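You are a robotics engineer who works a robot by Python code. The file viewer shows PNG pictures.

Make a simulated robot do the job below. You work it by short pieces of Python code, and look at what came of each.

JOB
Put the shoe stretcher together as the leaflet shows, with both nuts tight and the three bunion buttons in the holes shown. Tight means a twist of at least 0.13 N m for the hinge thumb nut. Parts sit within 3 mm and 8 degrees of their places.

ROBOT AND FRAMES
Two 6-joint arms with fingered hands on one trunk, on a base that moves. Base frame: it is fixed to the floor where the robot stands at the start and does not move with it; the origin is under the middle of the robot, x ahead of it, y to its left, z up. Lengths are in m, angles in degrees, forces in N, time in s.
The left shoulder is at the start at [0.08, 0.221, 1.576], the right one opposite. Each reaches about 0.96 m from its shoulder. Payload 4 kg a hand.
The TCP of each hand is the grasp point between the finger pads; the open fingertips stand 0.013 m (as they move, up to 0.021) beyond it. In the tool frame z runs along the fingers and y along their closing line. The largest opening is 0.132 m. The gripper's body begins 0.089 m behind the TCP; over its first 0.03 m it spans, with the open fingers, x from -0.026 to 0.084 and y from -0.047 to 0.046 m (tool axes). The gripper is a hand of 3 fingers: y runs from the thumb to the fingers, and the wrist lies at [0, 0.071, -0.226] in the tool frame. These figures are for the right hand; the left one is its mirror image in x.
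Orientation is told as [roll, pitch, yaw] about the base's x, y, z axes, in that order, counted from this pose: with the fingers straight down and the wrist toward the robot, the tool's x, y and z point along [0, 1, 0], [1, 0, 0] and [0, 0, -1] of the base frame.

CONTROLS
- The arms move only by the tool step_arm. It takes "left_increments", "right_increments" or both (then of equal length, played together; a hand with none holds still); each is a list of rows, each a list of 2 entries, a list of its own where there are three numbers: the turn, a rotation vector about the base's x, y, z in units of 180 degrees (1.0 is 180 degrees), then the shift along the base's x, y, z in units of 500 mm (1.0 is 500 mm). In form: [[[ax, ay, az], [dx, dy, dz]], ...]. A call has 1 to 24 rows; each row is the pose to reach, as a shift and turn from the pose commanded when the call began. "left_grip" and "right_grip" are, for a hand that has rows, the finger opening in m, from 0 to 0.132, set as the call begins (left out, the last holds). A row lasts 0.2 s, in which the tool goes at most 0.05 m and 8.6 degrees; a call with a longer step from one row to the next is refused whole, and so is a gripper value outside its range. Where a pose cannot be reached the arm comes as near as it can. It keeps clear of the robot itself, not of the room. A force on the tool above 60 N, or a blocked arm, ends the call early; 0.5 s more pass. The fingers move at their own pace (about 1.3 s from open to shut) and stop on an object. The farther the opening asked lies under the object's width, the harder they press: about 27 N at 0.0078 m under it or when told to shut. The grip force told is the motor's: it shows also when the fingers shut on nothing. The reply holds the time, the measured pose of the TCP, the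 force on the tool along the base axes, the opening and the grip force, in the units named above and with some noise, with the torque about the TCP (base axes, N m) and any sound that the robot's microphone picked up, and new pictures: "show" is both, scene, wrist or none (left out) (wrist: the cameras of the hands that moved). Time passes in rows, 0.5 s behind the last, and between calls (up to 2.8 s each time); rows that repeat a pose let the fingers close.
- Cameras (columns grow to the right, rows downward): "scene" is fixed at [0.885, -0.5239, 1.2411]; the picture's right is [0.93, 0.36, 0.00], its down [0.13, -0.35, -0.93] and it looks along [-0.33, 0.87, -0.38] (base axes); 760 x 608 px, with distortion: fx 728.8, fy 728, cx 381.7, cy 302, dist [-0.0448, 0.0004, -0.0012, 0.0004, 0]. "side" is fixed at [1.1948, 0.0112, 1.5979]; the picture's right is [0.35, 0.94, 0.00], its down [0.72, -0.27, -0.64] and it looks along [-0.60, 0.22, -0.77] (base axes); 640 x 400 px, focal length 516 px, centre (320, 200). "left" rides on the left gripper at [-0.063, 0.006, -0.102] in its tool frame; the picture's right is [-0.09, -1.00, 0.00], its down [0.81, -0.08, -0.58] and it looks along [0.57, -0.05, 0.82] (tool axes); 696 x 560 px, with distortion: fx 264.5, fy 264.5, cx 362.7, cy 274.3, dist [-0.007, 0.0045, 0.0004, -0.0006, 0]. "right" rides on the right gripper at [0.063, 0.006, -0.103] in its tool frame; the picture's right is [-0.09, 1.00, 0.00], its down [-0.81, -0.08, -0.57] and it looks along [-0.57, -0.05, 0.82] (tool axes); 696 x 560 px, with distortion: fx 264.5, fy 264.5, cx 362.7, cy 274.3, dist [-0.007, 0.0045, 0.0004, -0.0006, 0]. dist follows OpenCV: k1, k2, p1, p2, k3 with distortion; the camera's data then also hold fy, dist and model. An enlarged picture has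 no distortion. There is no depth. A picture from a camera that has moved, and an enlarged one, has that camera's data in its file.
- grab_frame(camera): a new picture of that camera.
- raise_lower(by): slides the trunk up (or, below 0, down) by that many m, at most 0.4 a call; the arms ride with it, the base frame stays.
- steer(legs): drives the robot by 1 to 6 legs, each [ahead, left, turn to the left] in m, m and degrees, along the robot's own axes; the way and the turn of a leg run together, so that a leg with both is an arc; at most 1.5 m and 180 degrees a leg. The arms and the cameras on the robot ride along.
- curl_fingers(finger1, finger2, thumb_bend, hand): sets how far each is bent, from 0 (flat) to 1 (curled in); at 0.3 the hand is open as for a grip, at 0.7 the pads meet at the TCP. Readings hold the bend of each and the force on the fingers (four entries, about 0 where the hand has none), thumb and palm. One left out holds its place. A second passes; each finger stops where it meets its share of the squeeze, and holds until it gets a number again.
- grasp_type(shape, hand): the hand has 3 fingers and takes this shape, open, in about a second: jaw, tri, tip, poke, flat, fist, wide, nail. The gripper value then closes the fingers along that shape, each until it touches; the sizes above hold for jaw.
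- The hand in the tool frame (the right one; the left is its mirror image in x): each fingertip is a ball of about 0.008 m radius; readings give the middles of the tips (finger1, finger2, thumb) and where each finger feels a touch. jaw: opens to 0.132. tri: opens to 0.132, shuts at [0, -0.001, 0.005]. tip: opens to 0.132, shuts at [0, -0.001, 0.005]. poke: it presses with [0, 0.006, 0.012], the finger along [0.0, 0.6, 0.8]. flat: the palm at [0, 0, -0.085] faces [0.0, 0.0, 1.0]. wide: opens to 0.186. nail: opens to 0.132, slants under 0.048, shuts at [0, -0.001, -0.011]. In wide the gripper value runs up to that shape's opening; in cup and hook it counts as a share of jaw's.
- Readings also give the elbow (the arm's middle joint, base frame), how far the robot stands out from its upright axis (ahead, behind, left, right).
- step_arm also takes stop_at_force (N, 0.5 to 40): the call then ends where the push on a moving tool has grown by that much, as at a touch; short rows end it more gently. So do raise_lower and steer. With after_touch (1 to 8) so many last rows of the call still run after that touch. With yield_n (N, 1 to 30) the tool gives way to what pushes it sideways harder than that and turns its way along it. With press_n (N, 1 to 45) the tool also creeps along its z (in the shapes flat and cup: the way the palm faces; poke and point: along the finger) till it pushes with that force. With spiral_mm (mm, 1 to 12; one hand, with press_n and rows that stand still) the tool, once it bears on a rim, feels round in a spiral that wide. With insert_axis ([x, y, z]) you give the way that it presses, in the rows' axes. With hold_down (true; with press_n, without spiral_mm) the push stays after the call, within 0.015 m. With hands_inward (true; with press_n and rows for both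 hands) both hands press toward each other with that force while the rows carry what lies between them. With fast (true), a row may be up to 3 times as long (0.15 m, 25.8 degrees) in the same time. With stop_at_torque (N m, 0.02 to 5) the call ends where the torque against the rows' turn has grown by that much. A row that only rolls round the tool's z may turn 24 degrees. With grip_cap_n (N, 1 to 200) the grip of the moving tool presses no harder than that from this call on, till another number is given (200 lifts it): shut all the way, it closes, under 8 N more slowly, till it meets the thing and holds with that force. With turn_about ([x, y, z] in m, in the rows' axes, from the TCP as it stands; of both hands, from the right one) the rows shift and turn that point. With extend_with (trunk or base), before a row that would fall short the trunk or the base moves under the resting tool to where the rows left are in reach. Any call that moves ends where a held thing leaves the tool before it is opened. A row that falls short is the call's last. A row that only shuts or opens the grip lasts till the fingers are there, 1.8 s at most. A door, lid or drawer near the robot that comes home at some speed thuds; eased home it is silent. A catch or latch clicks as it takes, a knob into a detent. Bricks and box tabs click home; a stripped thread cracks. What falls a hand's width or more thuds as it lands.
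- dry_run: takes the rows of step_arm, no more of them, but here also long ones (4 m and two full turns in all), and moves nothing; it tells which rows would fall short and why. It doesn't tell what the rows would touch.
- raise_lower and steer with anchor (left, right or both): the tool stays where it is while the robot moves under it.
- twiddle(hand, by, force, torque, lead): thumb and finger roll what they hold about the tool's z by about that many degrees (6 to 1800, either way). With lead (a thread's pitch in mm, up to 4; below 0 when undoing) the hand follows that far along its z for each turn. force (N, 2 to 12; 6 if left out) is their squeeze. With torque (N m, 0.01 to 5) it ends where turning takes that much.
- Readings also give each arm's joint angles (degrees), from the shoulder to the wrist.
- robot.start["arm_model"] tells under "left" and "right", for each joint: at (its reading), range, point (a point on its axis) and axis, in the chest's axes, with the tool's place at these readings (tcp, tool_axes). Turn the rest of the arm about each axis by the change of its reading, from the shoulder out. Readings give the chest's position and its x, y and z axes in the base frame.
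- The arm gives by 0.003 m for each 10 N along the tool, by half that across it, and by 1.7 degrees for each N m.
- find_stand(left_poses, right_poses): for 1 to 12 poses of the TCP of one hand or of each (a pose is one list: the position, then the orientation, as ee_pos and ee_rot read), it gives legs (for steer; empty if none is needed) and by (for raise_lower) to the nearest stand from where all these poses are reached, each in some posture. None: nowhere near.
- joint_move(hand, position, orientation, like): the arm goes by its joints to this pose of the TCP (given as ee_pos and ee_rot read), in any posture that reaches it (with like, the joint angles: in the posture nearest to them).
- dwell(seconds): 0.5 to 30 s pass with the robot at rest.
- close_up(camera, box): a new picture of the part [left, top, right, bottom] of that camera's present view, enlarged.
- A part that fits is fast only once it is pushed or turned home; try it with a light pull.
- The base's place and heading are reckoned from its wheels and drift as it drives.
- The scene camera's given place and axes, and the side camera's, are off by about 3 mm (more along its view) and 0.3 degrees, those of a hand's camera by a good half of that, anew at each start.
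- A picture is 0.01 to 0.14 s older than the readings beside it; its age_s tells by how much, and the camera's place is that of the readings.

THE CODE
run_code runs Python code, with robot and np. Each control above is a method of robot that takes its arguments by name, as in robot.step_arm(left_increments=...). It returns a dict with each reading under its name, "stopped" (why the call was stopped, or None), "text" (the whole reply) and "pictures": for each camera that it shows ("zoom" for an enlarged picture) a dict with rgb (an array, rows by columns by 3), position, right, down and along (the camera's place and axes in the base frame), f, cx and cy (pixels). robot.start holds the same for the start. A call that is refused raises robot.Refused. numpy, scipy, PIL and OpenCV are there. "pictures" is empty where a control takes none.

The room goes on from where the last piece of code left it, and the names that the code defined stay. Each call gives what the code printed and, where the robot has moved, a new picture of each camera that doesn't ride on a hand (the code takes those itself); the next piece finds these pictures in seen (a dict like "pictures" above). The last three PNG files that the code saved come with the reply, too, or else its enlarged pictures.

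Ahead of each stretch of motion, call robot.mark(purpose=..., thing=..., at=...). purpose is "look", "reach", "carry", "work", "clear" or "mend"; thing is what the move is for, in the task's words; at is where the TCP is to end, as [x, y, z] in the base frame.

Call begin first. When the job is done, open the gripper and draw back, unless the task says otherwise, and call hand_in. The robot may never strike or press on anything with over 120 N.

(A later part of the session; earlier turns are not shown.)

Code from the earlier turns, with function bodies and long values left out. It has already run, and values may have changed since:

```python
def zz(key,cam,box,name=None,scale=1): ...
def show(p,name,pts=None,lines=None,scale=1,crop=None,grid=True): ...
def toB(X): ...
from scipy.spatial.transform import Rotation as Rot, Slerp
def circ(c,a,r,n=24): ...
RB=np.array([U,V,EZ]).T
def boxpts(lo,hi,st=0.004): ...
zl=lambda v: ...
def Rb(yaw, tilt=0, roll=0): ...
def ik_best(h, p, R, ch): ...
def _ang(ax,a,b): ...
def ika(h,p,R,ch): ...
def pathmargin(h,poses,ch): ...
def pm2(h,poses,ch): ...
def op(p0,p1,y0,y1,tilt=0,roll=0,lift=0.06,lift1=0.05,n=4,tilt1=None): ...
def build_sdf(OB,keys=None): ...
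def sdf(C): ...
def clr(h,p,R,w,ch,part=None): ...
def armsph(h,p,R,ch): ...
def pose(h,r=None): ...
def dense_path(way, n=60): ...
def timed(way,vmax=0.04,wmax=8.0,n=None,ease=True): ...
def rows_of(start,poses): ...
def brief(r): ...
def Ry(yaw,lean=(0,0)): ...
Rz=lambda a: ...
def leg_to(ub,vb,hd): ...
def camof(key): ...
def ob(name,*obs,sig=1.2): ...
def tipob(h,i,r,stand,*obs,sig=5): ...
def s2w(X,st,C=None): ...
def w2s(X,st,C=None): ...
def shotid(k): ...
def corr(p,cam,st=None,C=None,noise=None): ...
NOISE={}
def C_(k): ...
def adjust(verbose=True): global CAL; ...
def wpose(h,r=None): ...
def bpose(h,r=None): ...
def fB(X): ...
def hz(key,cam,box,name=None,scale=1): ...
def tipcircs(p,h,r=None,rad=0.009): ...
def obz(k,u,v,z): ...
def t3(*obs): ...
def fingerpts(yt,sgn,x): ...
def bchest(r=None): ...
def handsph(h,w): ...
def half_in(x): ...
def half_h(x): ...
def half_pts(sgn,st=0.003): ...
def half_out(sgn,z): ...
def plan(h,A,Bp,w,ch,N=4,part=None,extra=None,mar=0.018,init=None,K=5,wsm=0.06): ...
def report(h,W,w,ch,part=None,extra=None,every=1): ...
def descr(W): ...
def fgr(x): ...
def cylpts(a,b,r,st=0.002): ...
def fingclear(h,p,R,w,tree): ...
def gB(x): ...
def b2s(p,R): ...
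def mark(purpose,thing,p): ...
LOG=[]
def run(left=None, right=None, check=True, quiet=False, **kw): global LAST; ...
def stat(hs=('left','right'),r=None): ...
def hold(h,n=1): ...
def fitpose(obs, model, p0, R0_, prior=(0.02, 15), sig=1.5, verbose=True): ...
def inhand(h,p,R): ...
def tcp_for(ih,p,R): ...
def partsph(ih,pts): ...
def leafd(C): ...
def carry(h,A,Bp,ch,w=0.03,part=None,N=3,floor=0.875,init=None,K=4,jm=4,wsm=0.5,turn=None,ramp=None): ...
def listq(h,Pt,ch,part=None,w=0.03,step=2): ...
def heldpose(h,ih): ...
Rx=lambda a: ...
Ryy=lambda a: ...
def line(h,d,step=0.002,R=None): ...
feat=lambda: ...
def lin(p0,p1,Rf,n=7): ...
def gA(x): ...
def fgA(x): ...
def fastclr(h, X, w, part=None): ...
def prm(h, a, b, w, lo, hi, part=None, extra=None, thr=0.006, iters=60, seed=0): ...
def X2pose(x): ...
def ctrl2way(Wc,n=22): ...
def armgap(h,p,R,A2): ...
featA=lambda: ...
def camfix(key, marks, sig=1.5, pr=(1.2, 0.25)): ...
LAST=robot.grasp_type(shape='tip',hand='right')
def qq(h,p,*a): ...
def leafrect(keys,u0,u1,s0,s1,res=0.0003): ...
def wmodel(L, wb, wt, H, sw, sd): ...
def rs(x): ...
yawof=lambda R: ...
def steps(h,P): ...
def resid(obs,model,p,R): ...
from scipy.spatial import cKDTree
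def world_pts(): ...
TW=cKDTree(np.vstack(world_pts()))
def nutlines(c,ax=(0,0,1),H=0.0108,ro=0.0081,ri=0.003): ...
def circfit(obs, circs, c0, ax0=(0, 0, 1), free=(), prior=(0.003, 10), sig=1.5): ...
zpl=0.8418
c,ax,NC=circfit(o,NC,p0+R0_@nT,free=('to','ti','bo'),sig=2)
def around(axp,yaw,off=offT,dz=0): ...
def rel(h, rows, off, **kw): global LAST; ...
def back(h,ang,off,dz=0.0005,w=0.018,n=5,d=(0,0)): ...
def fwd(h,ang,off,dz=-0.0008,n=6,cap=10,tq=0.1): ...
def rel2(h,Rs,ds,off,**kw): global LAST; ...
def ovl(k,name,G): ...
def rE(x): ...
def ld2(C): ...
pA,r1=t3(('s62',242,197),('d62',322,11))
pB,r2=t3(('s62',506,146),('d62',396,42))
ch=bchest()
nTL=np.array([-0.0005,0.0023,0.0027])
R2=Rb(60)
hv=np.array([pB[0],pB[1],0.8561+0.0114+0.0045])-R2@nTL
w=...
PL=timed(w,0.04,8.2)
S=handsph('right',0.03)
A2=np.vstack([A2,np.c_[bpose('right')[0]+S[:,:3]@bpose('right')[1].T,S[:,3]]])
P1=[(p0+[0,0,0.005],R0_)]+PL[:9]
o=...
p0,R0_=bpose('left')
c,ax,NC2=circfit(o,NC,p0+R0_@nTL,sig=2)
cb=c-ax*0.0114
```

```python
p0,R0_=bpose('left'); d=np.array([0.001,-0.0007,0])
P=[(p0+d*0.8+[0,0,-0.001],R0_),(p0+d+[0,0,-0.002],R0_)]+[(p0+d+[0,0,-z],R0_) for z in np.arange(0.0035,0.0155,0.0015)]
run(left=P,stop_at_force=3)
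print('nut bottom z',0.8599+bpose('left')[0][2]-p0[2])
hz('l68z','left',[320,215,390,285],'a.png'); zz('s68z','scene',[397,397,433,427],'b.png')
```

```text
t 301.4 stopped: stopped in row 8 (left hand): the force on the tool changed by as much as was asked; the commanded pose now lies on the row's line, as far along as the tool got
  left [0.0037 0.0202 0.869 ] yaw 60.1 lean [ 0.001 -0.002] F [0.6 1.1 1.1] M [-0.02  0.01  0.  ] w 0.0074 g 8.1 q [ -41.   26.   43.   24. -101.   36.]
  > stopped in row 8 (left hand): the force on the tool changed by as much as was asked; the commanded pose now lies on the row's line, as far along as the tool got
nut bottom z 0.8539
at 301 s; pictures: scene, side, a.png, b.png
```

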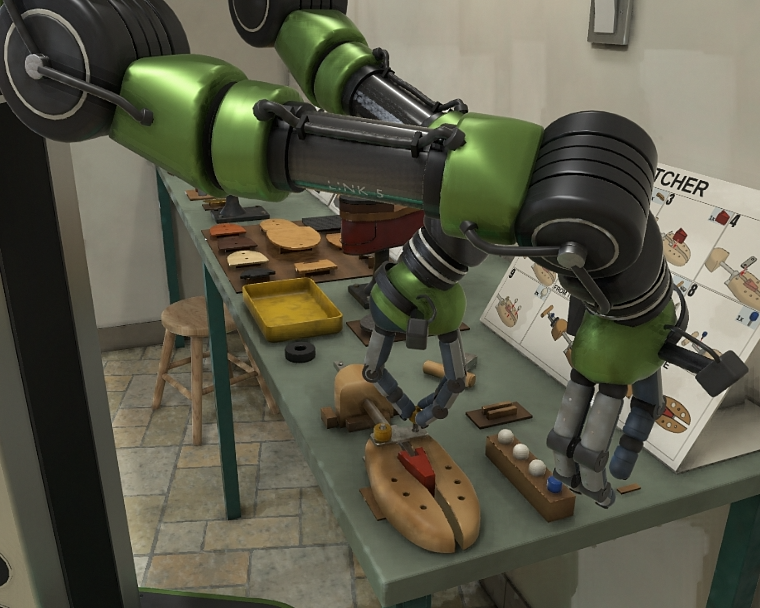

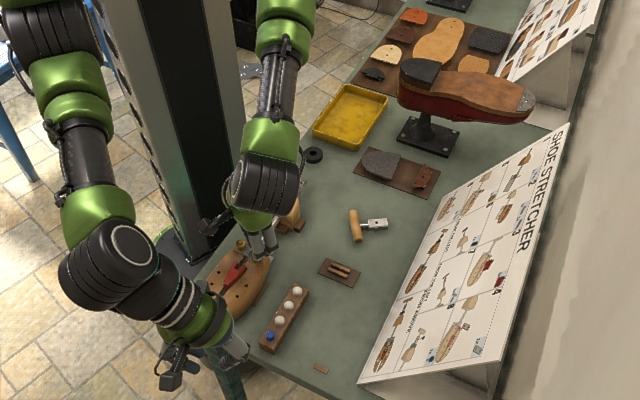

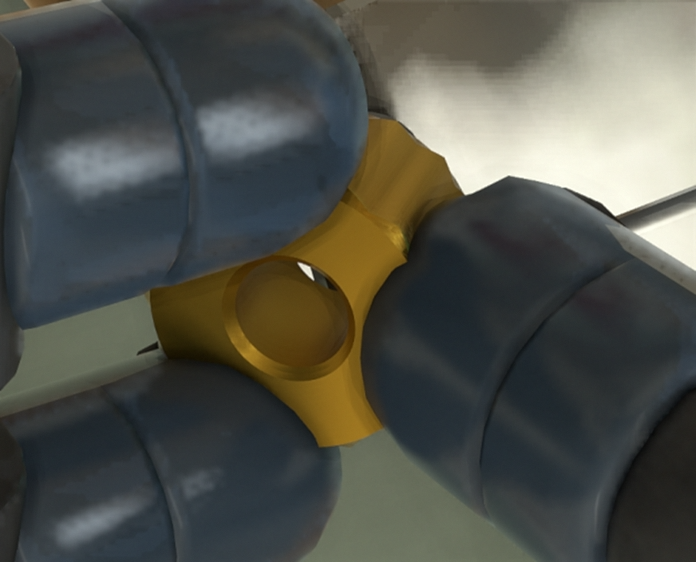

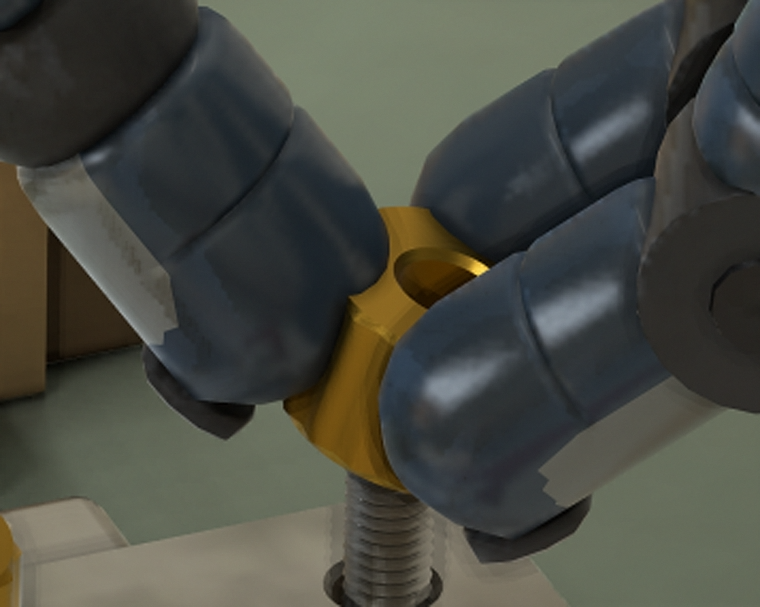

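```python
print([l for l in LAST['text'].split('\n') if l.startswith('left_') and ('force' in l or 'touch' in l or 'tips' in l or 'bend' in l)])
hz('l68','left',[280,150,460,330],'c.png')
o=[('l68z','ti',[(223,315),(245,268),(285,254),(335,276),(355,320),(338,365),(293,381),(245,361)]),('l68z','to',[(150,291),(155,335),(166,358),(320,446),(350,443),(382,428),(345,202),(380,226),(404,256)]),
('l68z','bi',[(298,264),(310,279),(335,292)]),('l68z','bo',[(370,115),(398,120),(445,158),(462,192)]),
('s68z','to',[(386,208),(425,208),(350,297),(375,322),(400,335)]),('s68z','ti',[(394,268),(405,251),(430,247),(465,255),(489,267),(405,293),(428,306)]),('s68z','bo',[(284,404),(307,440),(350,470),(400,491)])]
p0,R0_=bpose('left'); c,ax,NC2=circfit(o,NC,p0+R0_@nTL,ax0=np.array([0.15,0.25,0.956]),sig=2,prior=(0.003,20))
cb=c-ax*0.0114; print('bottom',cb.round(4),'pB',pB.round(4),'tool',(R0_.T@(c-p0)).round(4),(R0_.T@ax).round(3))
for k,f in(('l68z','a.png'),('s68z','b.png')):
    show(C_(k),f,lines=[circ(fB(c+ax*h),RB@ax,r) for r,h in NC.values()]+[[fB(np.array([pB[0],pB[1],z])) for z in(zpl,c[2])],circ(fB(np.array([pB[0],pB[1],zpl])),[0,0,1],0.003),circ(fB(np.array([pB[0],pB[1],0.8561])),[0,0,1],0.002)])
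```

```text
['left_force: [1.2, 0.3, 1.1]', 'left_grasp_force: 8.1', 'left_bend: [0.7, 0.7, 0.68]', 'left_finger forces: [3.8, 2.9, 0.0, 0.0, 4.5, 0.0]', 'left_fingertips: [[-0.0128, 0.0094, 0.0037], [0.0124, 0.0091, 0.004], [0.0003, -0.0079, 0.0018]]', 'left_touch: [[-0.0084, 0.0077, 0.0087], [0.0074, 0.007, 0.0095], [-0.0003, -0.0044, 0.003]]']
c [0.0066 0.025  0.8677] ax [0.151 0.178 0.972] {} sd [0.07 0.05 0.08 0.52 0.43] res 3.2
bottom [0.0049 0.023  0.8566] pB [0.0009 0.0235 0.8561] tool [-0.0001  0.0055  0.0013] [-0.04   0.231 -0.972]
at 301 s; pictures: c.png, a.png, b.png
```

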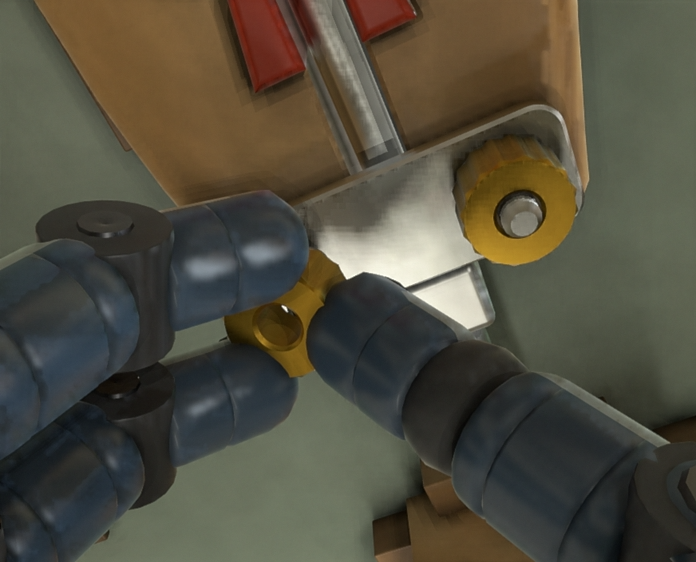

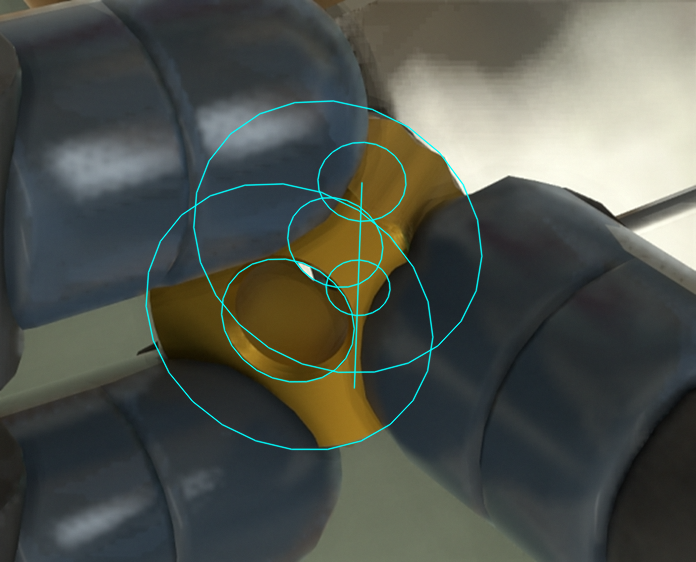

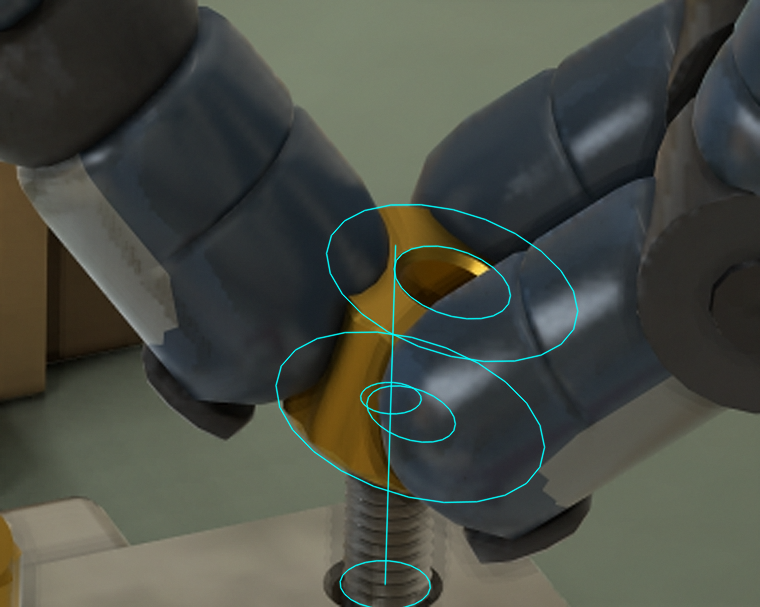

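```python
wB,_=t3(('s62',558,380),('d62',352,111)); wA,_=t3(('s62',364,422),('d62',294,90)); print(wB,wA)
for k,ms in(('l67',[((pA[0],pA[1],0.8561),510,188),((pB[0],pB[1],zpl),304,232),(wB,249,61)]),('l68',[((pA[0],pA[1],0.8561),523,220),(wB,255,92),(wA,416,18)])):
    camfix(k,ms,sig=2,pr=(2,0.2)); NOISE[shotid(k+'z')]=NOISE[shotid(k)]; print(toB(C_(k)['position']))
c,ax,NC2=circfit(o,NC,p0+R0_@nTL,ax0=np.array([0.15,0.18,0.97]),sig=2,prior=(0.003,20))
cb=c-ax*0.0114; print('bottom',cb.round(4),'pB',pB.round(4))
for k,f in(('l68z','a.png'),('s68z','b.png')):
    show(C_(k),f,lines=[circ(fB(c+ax*h),RB@ax,r) for r,h in NC.values()]+[[fB(np.array([pB[0],pB[1],z])) for z in(zpl,c[2])],circ(fB(np.array([pB[0],pB[1],zpl])),[0,0,1],0.003),circ(fB(np.array([pB[0],pB[1],0.8561])),[0,0,1],0.002)])
zz('d68','side',[228,222,288,267],'c.png')
```

```text
[0.0294 0.0182 0.8402] [ 0.0317 -0.0083  0.8414]
shot [ 1.13  0.49  2.66 -0.13  0.03 -0.13] res 2.6
[ 0.0551 -0.0062  0.9749]
shot [-0.27  0.8   1.36 -0.05  0.09 -0.15] res 3.8
[ 0.0591 -0.0064  0.9707]
c [0.005  0.0258 0.8666] ax [0.154 0.177 0.972] {} sd [0.07 0.05 0.08 0.52 0.43] res 2.7
bottom [0.0032 0.0238 0.8555] pB [0.0009 0.0235 0.8561]
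at 301 s; pictures: a.png, b.png, c.png
```

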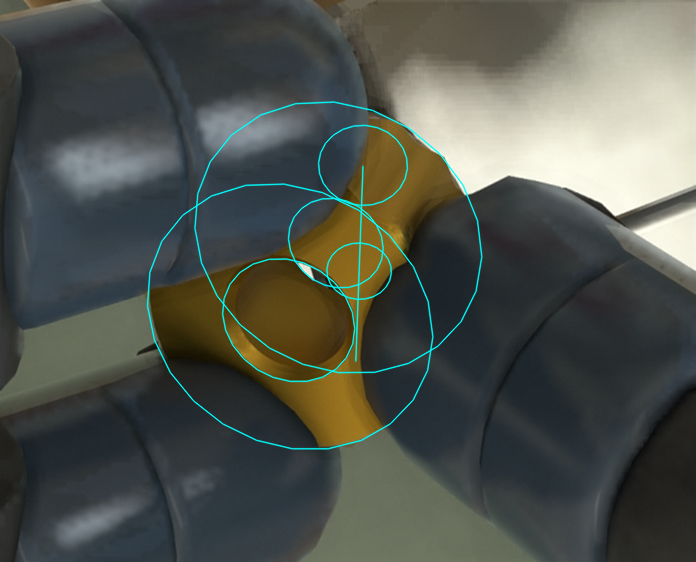

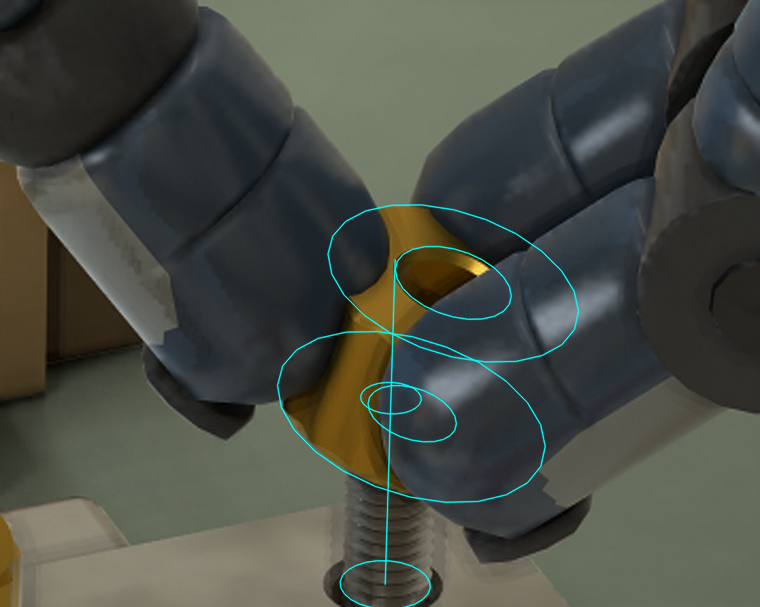

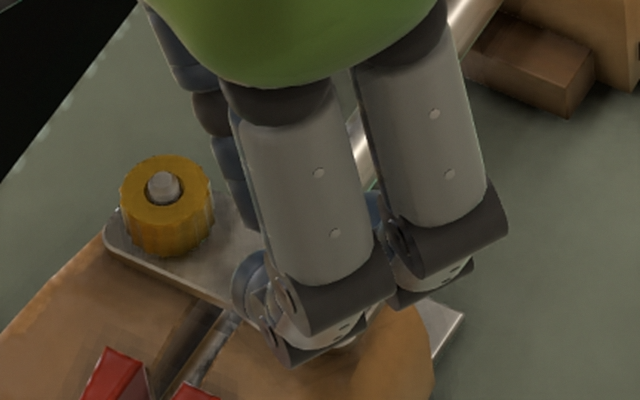

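```python
def shift(h,ds,**kw):
    global LAST
    LAST=robot.step_arm(**{h+'_increments':[[[0,0,0],((RB@np.array(d,float))/0.5).tolist()] for d in ds]},**kw); LOG.append(LAST); stat([h]); return LAST
d=np.array([-0.0025,-0.0024,0])
shift('left',[d*t for t in(0.2,0.4,0.6,0.8,1,1)],press_n=2)
print([l for l in LAST['text'].split('\n') if l.startswith('left_') and ('finger' in l or 'touch' in l)])
hz('l69','left',[280,150,460,330],'c.png'); hz('l69z','left',[320,215,390,285],'a.png'); zz('s69z','scene',[397,397,433,427],'b.png')
```

```text
t 303.1 stopped: None
  left [0.0009 0.0188 0.8676] yaw 60.1 lean [-0.001 -0.005] F [0.5 2.4 0. ] M [ 0.03 -0.01  0.  ] w 0.0074 g 8.3 q [ -41.   25.   45.   24. -101.   37.]
['left_finger forces: [5.0, 5.0, 0.0, 0.1, 3.5, 0.0]', 'left_fingertips: [[-0.0116, 0.0105, 0.0044], [0.0124, 0.0091, 0.004], [0.0003, -0.0079, 0.0018]]', 'left_touch: [[-0.0069, 0.0084, 0.0099], [0.0072, 0.007, 0.0111], [0.0002, -0.0039, 0.0029]]']
at 303 s; pictures: scene, side, c.png, a.png, b.png
```

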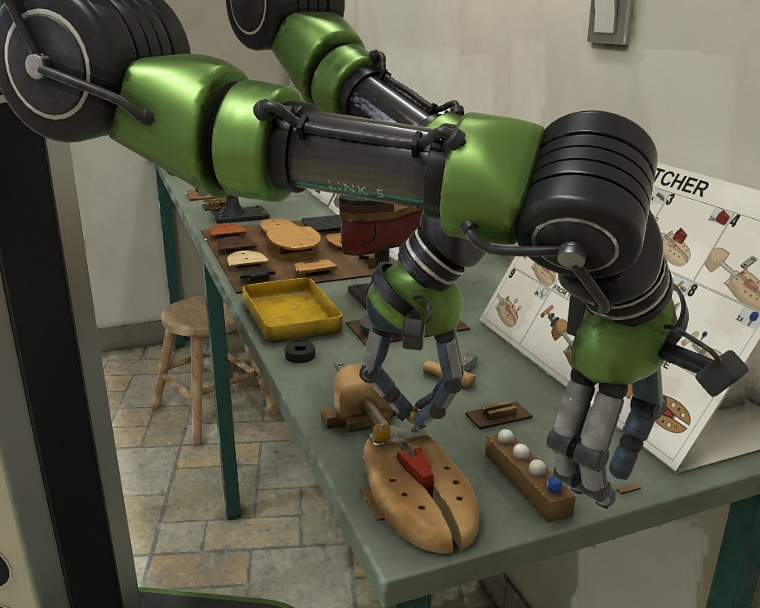

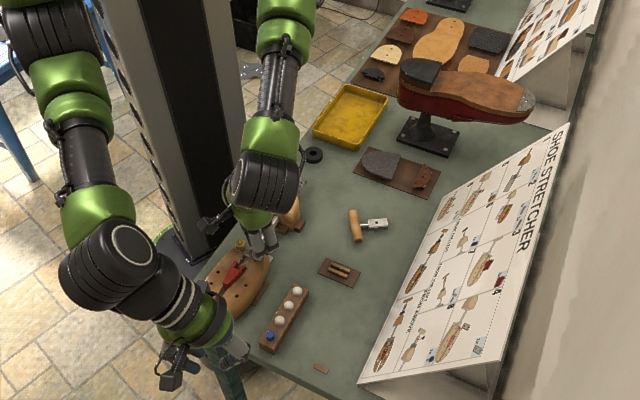

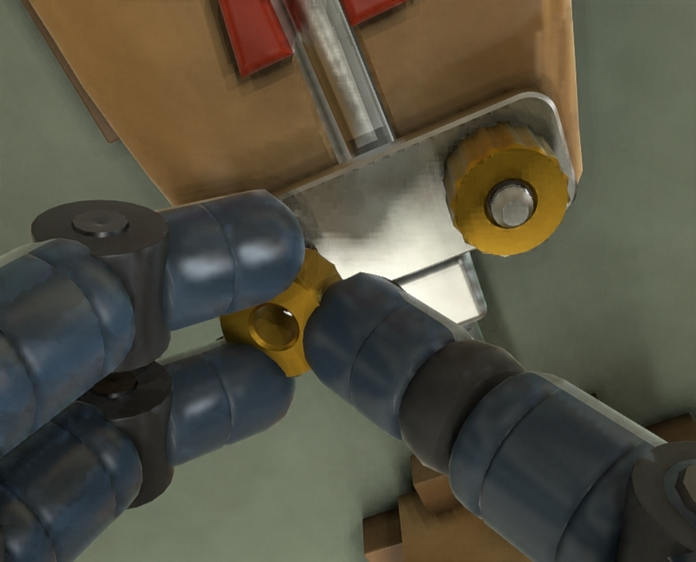

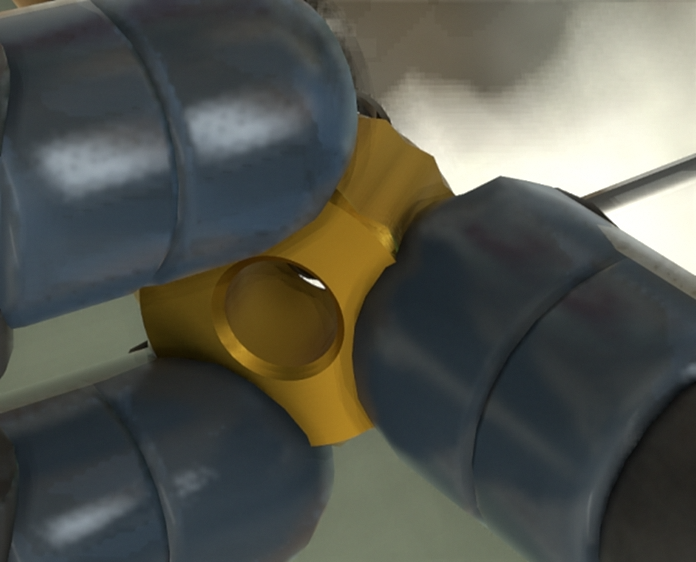

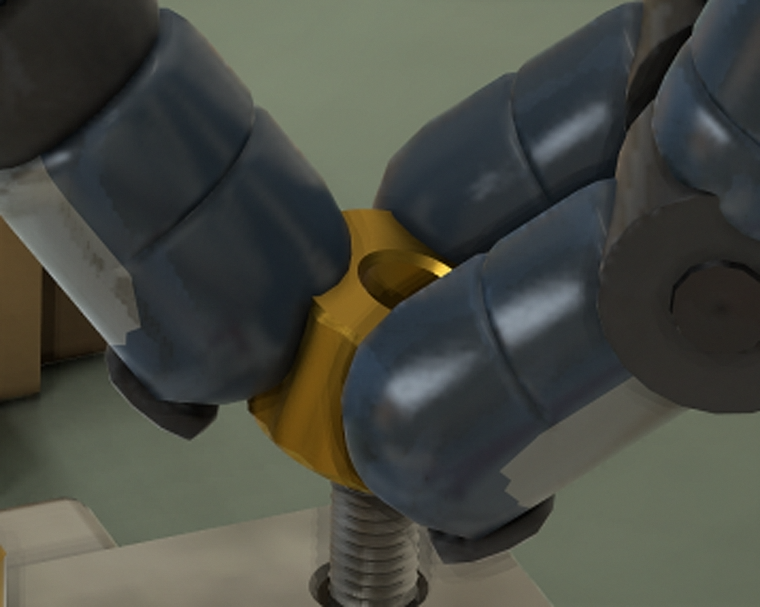

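```python
o=[('l69z','ti',[(212,315),(234,268),(274,255),(324,276),(344,320),(327,365),(282,381),(234,361)]),('l69z','to',[(139,291),(144,335),(156,358),(311,445),(340,443),(372,428),(334,202),(369,226),(394,256)]),
('l69z','bo',[(360,115),(388,120),(435,158),(452,192)]),
('s69z','to',[(347,210),(388,210),(313,297),(338,322),(362,335)]),('s69z','ti',[(358,269),(369,252),(394,248),(429,256),(452,268),(369,294),(391,307)]),('s69z','bo',[(248,404),(271,440),(314,470),(364,491)])]
p0,R0_=bpose('left'); c,ax,NC2=circfit(o,NC,p0+R0_@np.array([0,0.006,0.0013]),ax0=np.array([0.15,0.18,0.97]),sig=2,prior=(0.003,20))
axT=R0_.T@ax; cbT=R0_.T@(c-ax*0.0105-p0); print('tool bottom',cbT.round(4),axT.round(3))
rv=np.cross(ax,[0,0,1]); ang=np.arcsin(np.linalg.norm(rv)); rv=rv/np.linalg.norm(rv)*ang; print(np.degrees(ang))
Rs=[Rot.from_rotvec(rv*t).as_matrix()@R0_ for t in np.linspace(0,1,8)[1:]]
pe=p0+R0_@cbT-Rs[-1]@cbT; print(pe,ika('left',pe,Rs[-1],ch).round())
TN=cKDTree(np.vstack([cylpts([pA[0],pA[1],0.842],[pA[0],pA[1],0.8563],0.003,0.001),cylpts([pA[0],pA[1],0.842],[pA[0],pA[1],0.8528],0.009,0.001),boxpts([0.032,-0.008,0.838],[0.078,0.019,0.842],0.002),boxpts([-0.01,-0.023,0.84],[0.012,0.035,0.8418],0.001)]))
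for dy in(0,-20,-40):
    print(dy,[round(fingclear('left',p0+R0_@cbT-Rz(dy)@Rs[-1]@cbT-[0,0,dz],Rz(dy)@Rs[-1],0.006,TN),4) for dz in(0,0.004,0.008,0.011)])
mark('mend','second thumb nut',pe)
rel2('left',Rs,[(0.0001*t,0.0005*t,0) for t in np.linspace(0,1,8)[1:]],cbT)
hz('l70','left',[280,150,460,330],'c.png'); hz('l70z','left',[320,215,390,285],'a.png'); zz('s70z','scene',[397,397,433,427],'b.png')
```

```text
c [0.0041 0.0234 0.8666] ax [0.121 0.168 0.978] {} sd [0.07 0.05 0.08 0.58 0.47] res 4.4
tool bottom [-0.0003  0.0034  0.0113] [-0.019  0.211 -0.977]
11.926608844660471
[-0.0004  0.017   0.8666] [-44.  15.  60.  19. -96.  40.]
0 [np.float64(0.0042), np.float64(0.0017), np.float64(-0.0006), np.float64(-0.0023)]
-20 [np.float64(0.0086), np.float64(0.0046), np.float64(0.0006), np.float64(-0.0024)]
-40 [np.float64(0.0087), np.float64(0.0047), np.float64(0.0008), np.float64(-0.0021)]
t 304.8 stopped: None
  left [-0.0007  0.0167  0.867 ] yaw 60.1 lean [-0.117 -0.172] F [ 0.3  0.4 -0.2] M [-0.    0.01  0.01] w 0.0039 g 8.4 q [-45.  15.  60.  19. -96.  41.]
at 305 s; pictures: scene, side, c.png, a.png, b.png
```

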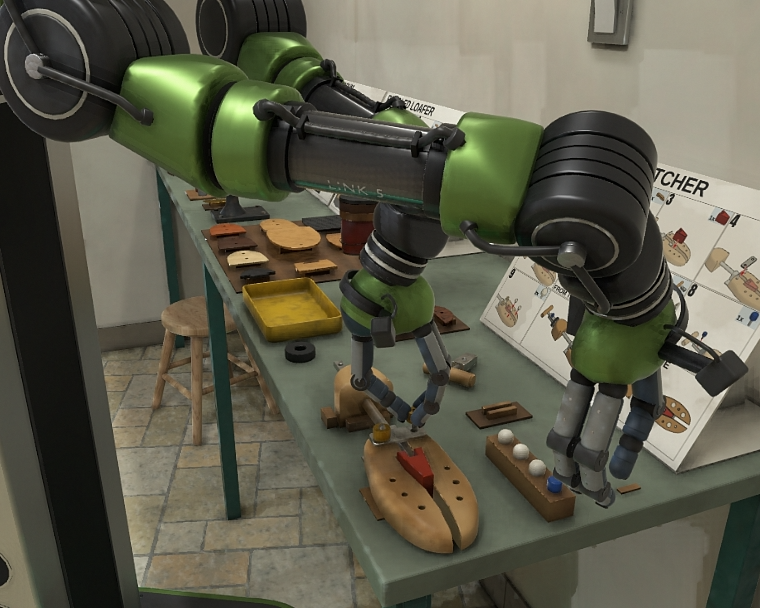

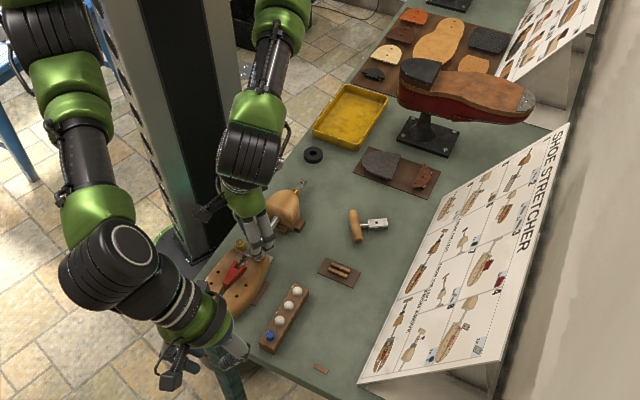

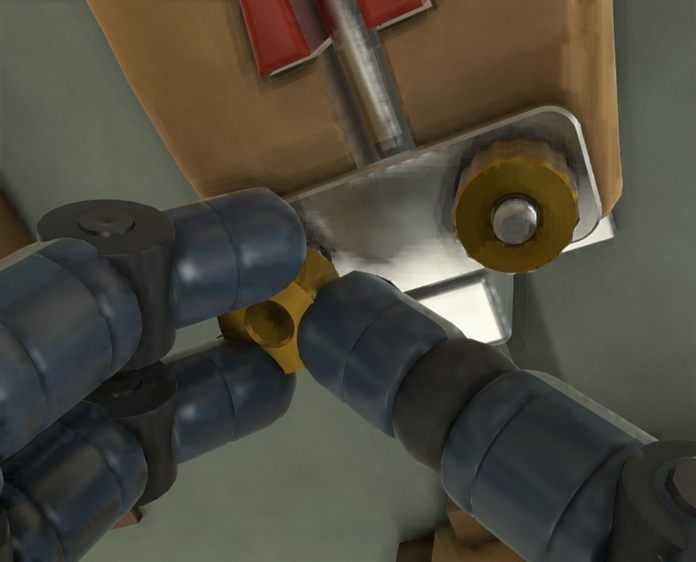

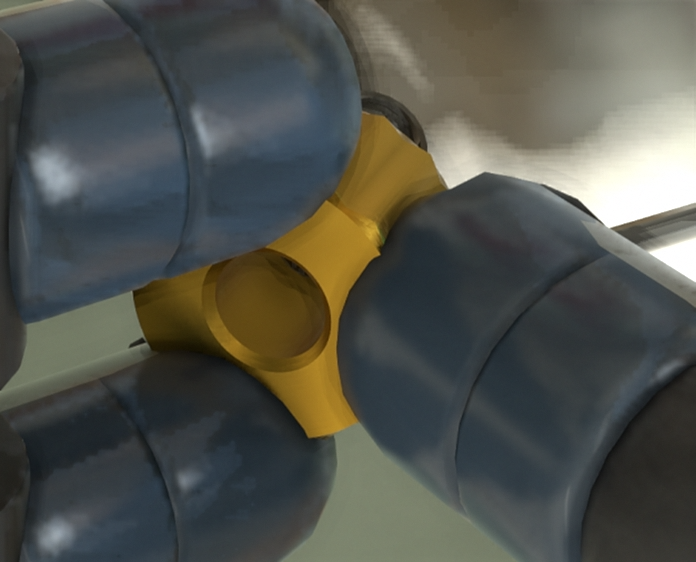

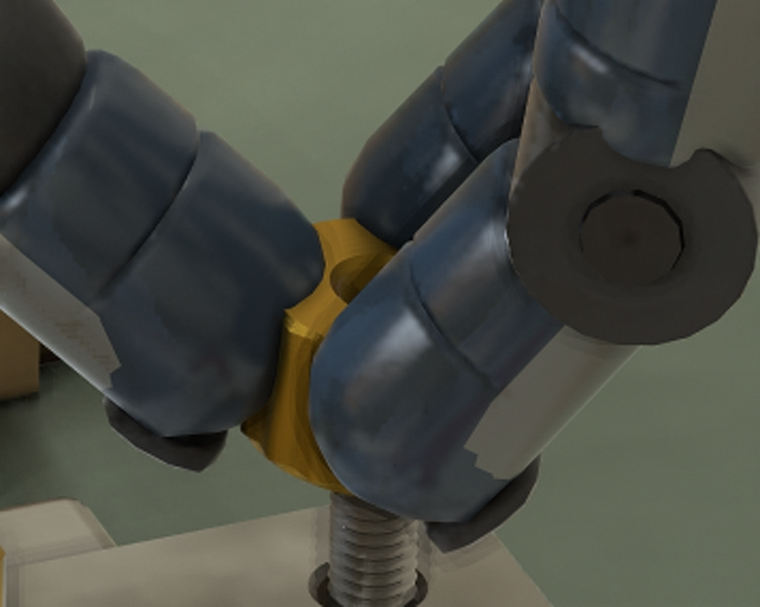

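```python
mark('work','second thumb nut',bpose('left')[0]-[0,0,0.007])
shift('left',[(-0.0002*t,-0.0003*t,-0.007*t) for t in np.linspace(0,1,8)[1:]],stop_at_force=4.5)
print([l for l in LAST['text'].split('\n') if l.startswith('left_') and ('finger' in l or 'touch' in l)])
hz('l71','left',[280,150,460,330],'c.png'); hz('l71z','left',[320,215,390,285],'a.png'); zz('s71z','scene',[394,397,438,433],'b.png')
```

```text
t 307.2 stopped: None
  left [-0.0008  0.0172  0.859 ] yaw 60.0 lean [-0.119 -0.174] F [ 1.5 -0.3  0.6] M [ 0.04 -0.03 -0.02] w 0.0026 g 8.6 q [-45.  16.  59.  19. -95.  40.]
['left_finger forces: [6.0, 4.5, 0.0, 0.1, 5.2, 0.0]', 'left_fingertips: [[-0.0122, 0.0091, 0.0046], [0.0119, 0.0083, 0.0046], [-0.0003, -0.0072, 0.0025]]', 'left_touch: [[-0.0077, 0.0082, 0.0113], [0.0077, 0.0072, 0.013], [-0.0002, -0.0035, 0.0042]]']
at 307 s; pictures: scene, side, c.png, a.png, b.png
```

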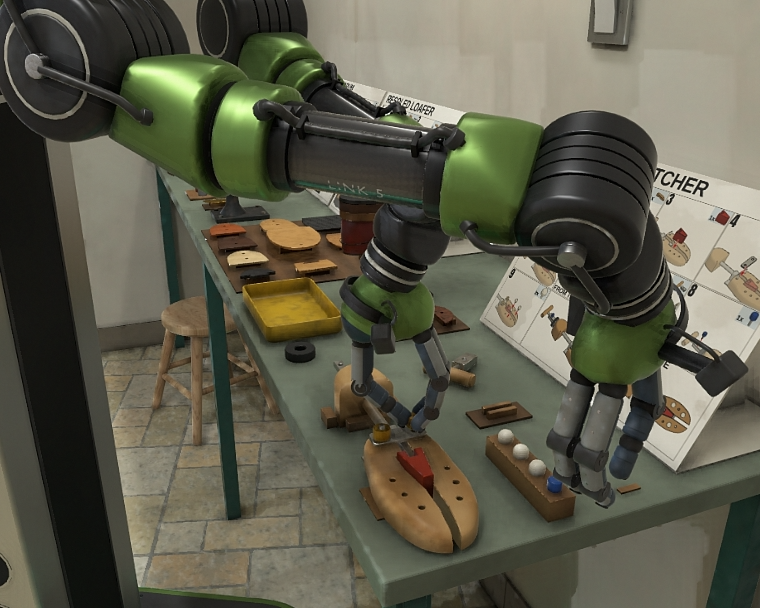

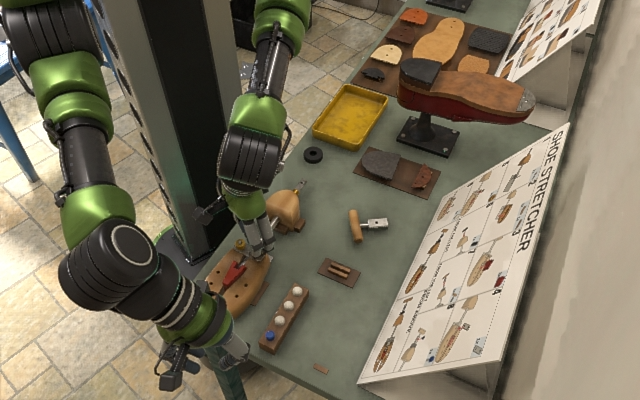

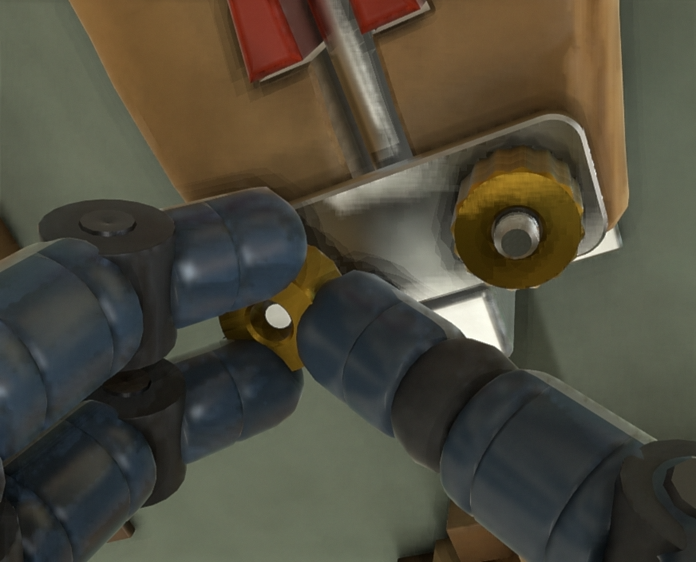

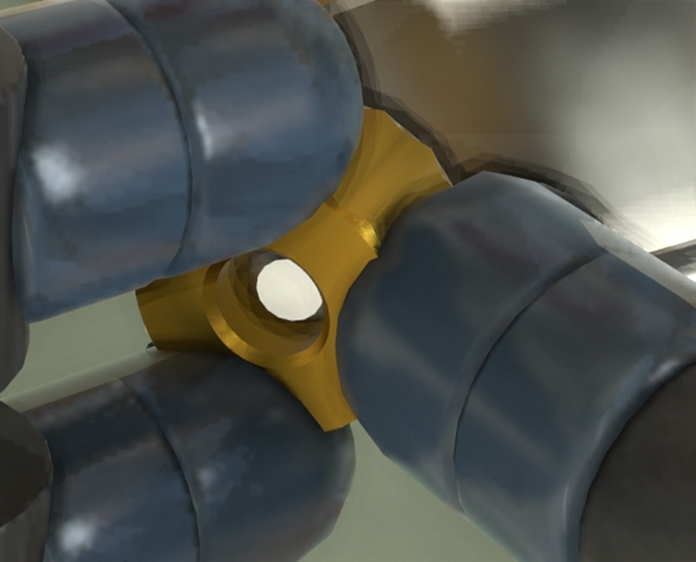

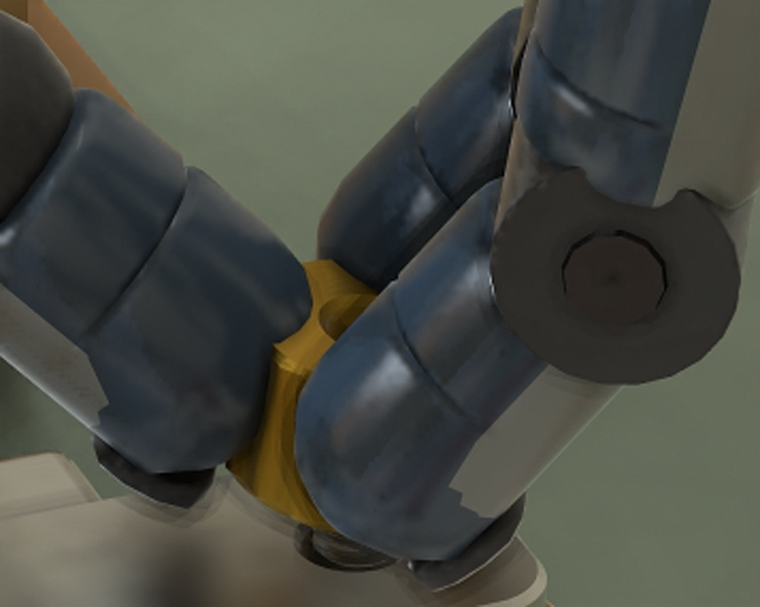

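```python
R0_=bpose('left')[1]; Rt=Rb(57); rv=Rot.from_matrix(Rt@R0_.T).as_rotvec(); ts=np.array([0.2,0.5,0.8,1,1])
Rs=[Rot.from_rotvec(rv*t).as_matrix()@R0_ for t in ts]; ds=[(0.0015*min(1,1.5*t),0.0024*min(1,1.5*t),-0.002*max(0,2*t-1)) for t in ts]
rel2('left',Rs,ds,(0,0.005,0.005),left_grip=0.018)
print([l for l in LAST['text'].split('\n') if l.startswith('left_') and ('finger' in l or 'touch' in l)])
hz('l72','left',[280,150,460,330],'c.png'); zz('s72z','scene',[390,400,438,440],'b.png')
```

```text
t 308.3 stopped: None
  left [0.0005 0.0208 0.8579] yaw 57.2 lean [ 0.001 -0.002] F [ 0.3 -0.4 -0.8] M [0.03 0.   0.  ] w 0.0194 g 0.1 q [-41.  27.  39.  22. -99.  33.]
['left_finger forces: [0.1, 0.1, 0.0, 0.0, 0.0, 0.1]', 'left_fingertips: [[-0.0111, 0.0189, 0.006], [0.0117, 0.0163, 0.0047], [-0.0002, -0.0189, 0.0039]]']
at 308 s; pictures: scene, side, c.png, b.png
```

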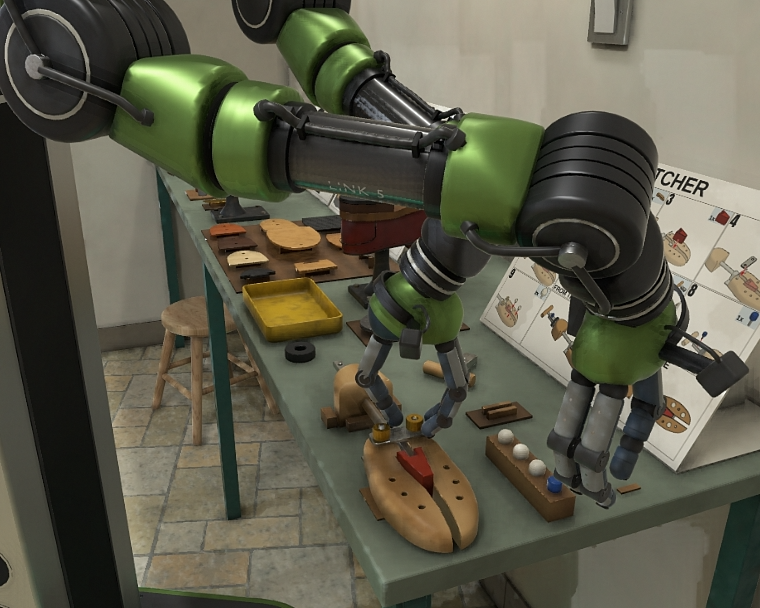

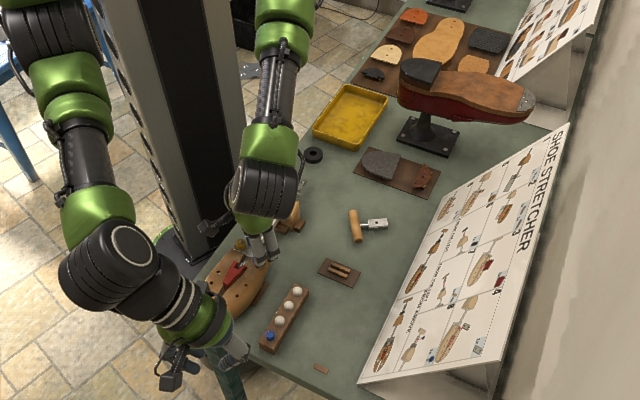

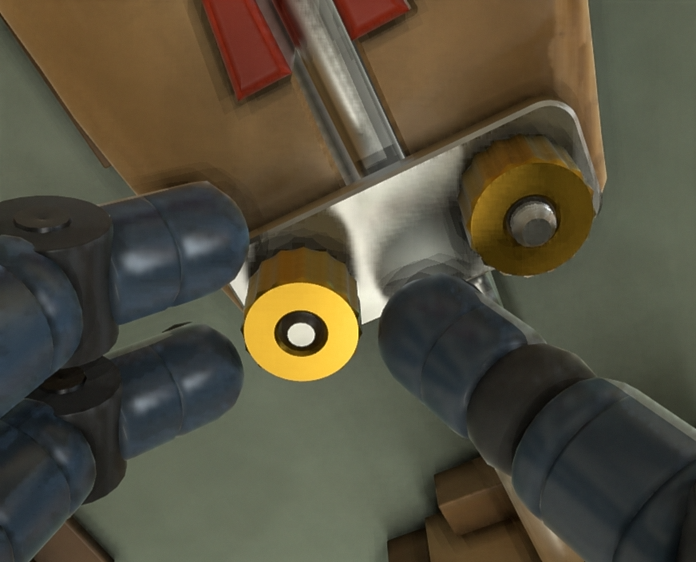

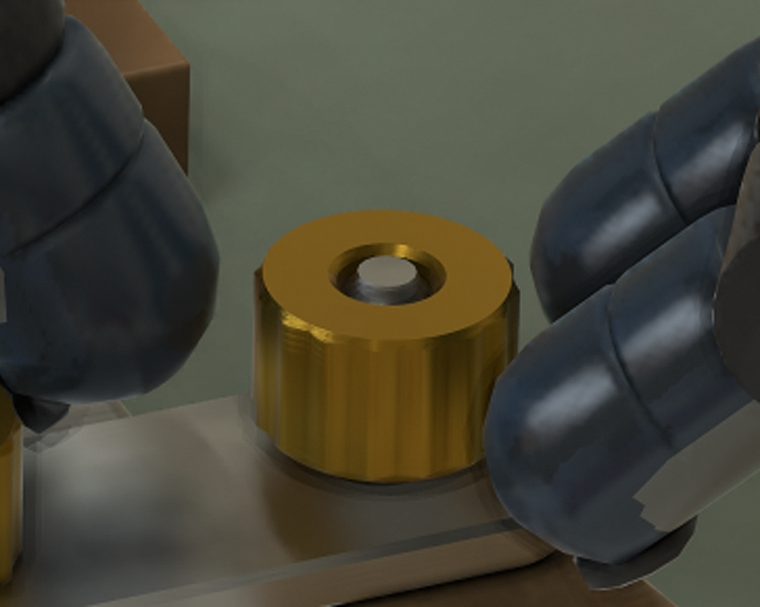

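```python
offL=(0,0.0017,0)
print(robot.dry_run(left_increments=rows_of(pose('left'),[b2s(bpose('left')[0],Rb(57-a)) for a in range(10,91,10)]))['text'])
mark('work','second thumb nut',bpose('left')[0]-[0,0,0.002])
fwd('left',86,offL,dz=-0.001,n=9,cap=8,tq=0.1)
hz('l73','left',[280,150,460,330],'a.png')
if LAST['stopped'] is None:
    back('left',88,offL,dz=0.001,n=7,w=0.019); fwd('left',88,offL,dz=-0.0006,n=9,cap=8,tq=0.1)
if LAST['stopped'] is None: back('left',88,offL,dz=0.0006,n=7,w=0.019)
hz('l74','left',[280,150,460,330],'c.png'); zz('s74z','scene',[390,400,438,440],'b.png')
```

```text
every row is in reach
left fingertips at the last pose, as now bent (base frame): [[0.675, 0.071, 0.853], [0.698, 0.077, 0.854], [0.68, 0.11, 0.855]]
t 311.6 stopped: None
  left [-0.0002  0.0228  0.8569] yaw -28.7 lean [0.003 0.002] F [ 1.2  1.1 -0.6] M [0.01 0.01 0.03] w 0.0078 g 7.7 q [-52.  26.  40. -24. -98. -36.]
t 314.4 stopped: None
  left [-0.0002  0.0194  0.8576] yaw 59.1 lean [ 0.003 -0.002] F [-0.2 -0.1 -0.3] M [-0.01  0.01  0.02] w 0.0194 g 0.0 q [-41.  26.  40.  23. -99.  35.]
t 317.8 stopped: None
  left [0.0016 0.0218 0.8576] yaw -28.9 lean [ 0.002 -0.003] F [0.5 1.7 0.4] M [ 0.01 -0.04  0.07] w 0.0078 g 4.9 q [-52.  26.  40. -24. -98. -36.]
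t 320.8 stopped: None
  left [0.     0.0205 0.858 ] yaw 59.3 lean [ 0.005 -0.003] F [ 0.5  0.1 -0.8] M [-0.05 -0.02  0.03] w 0.0178 g 0.0 q [-41.  26.  40.  24. -99.  35.]
at 321 s; pictures: scene, side, a.png, c.png, b.png
```

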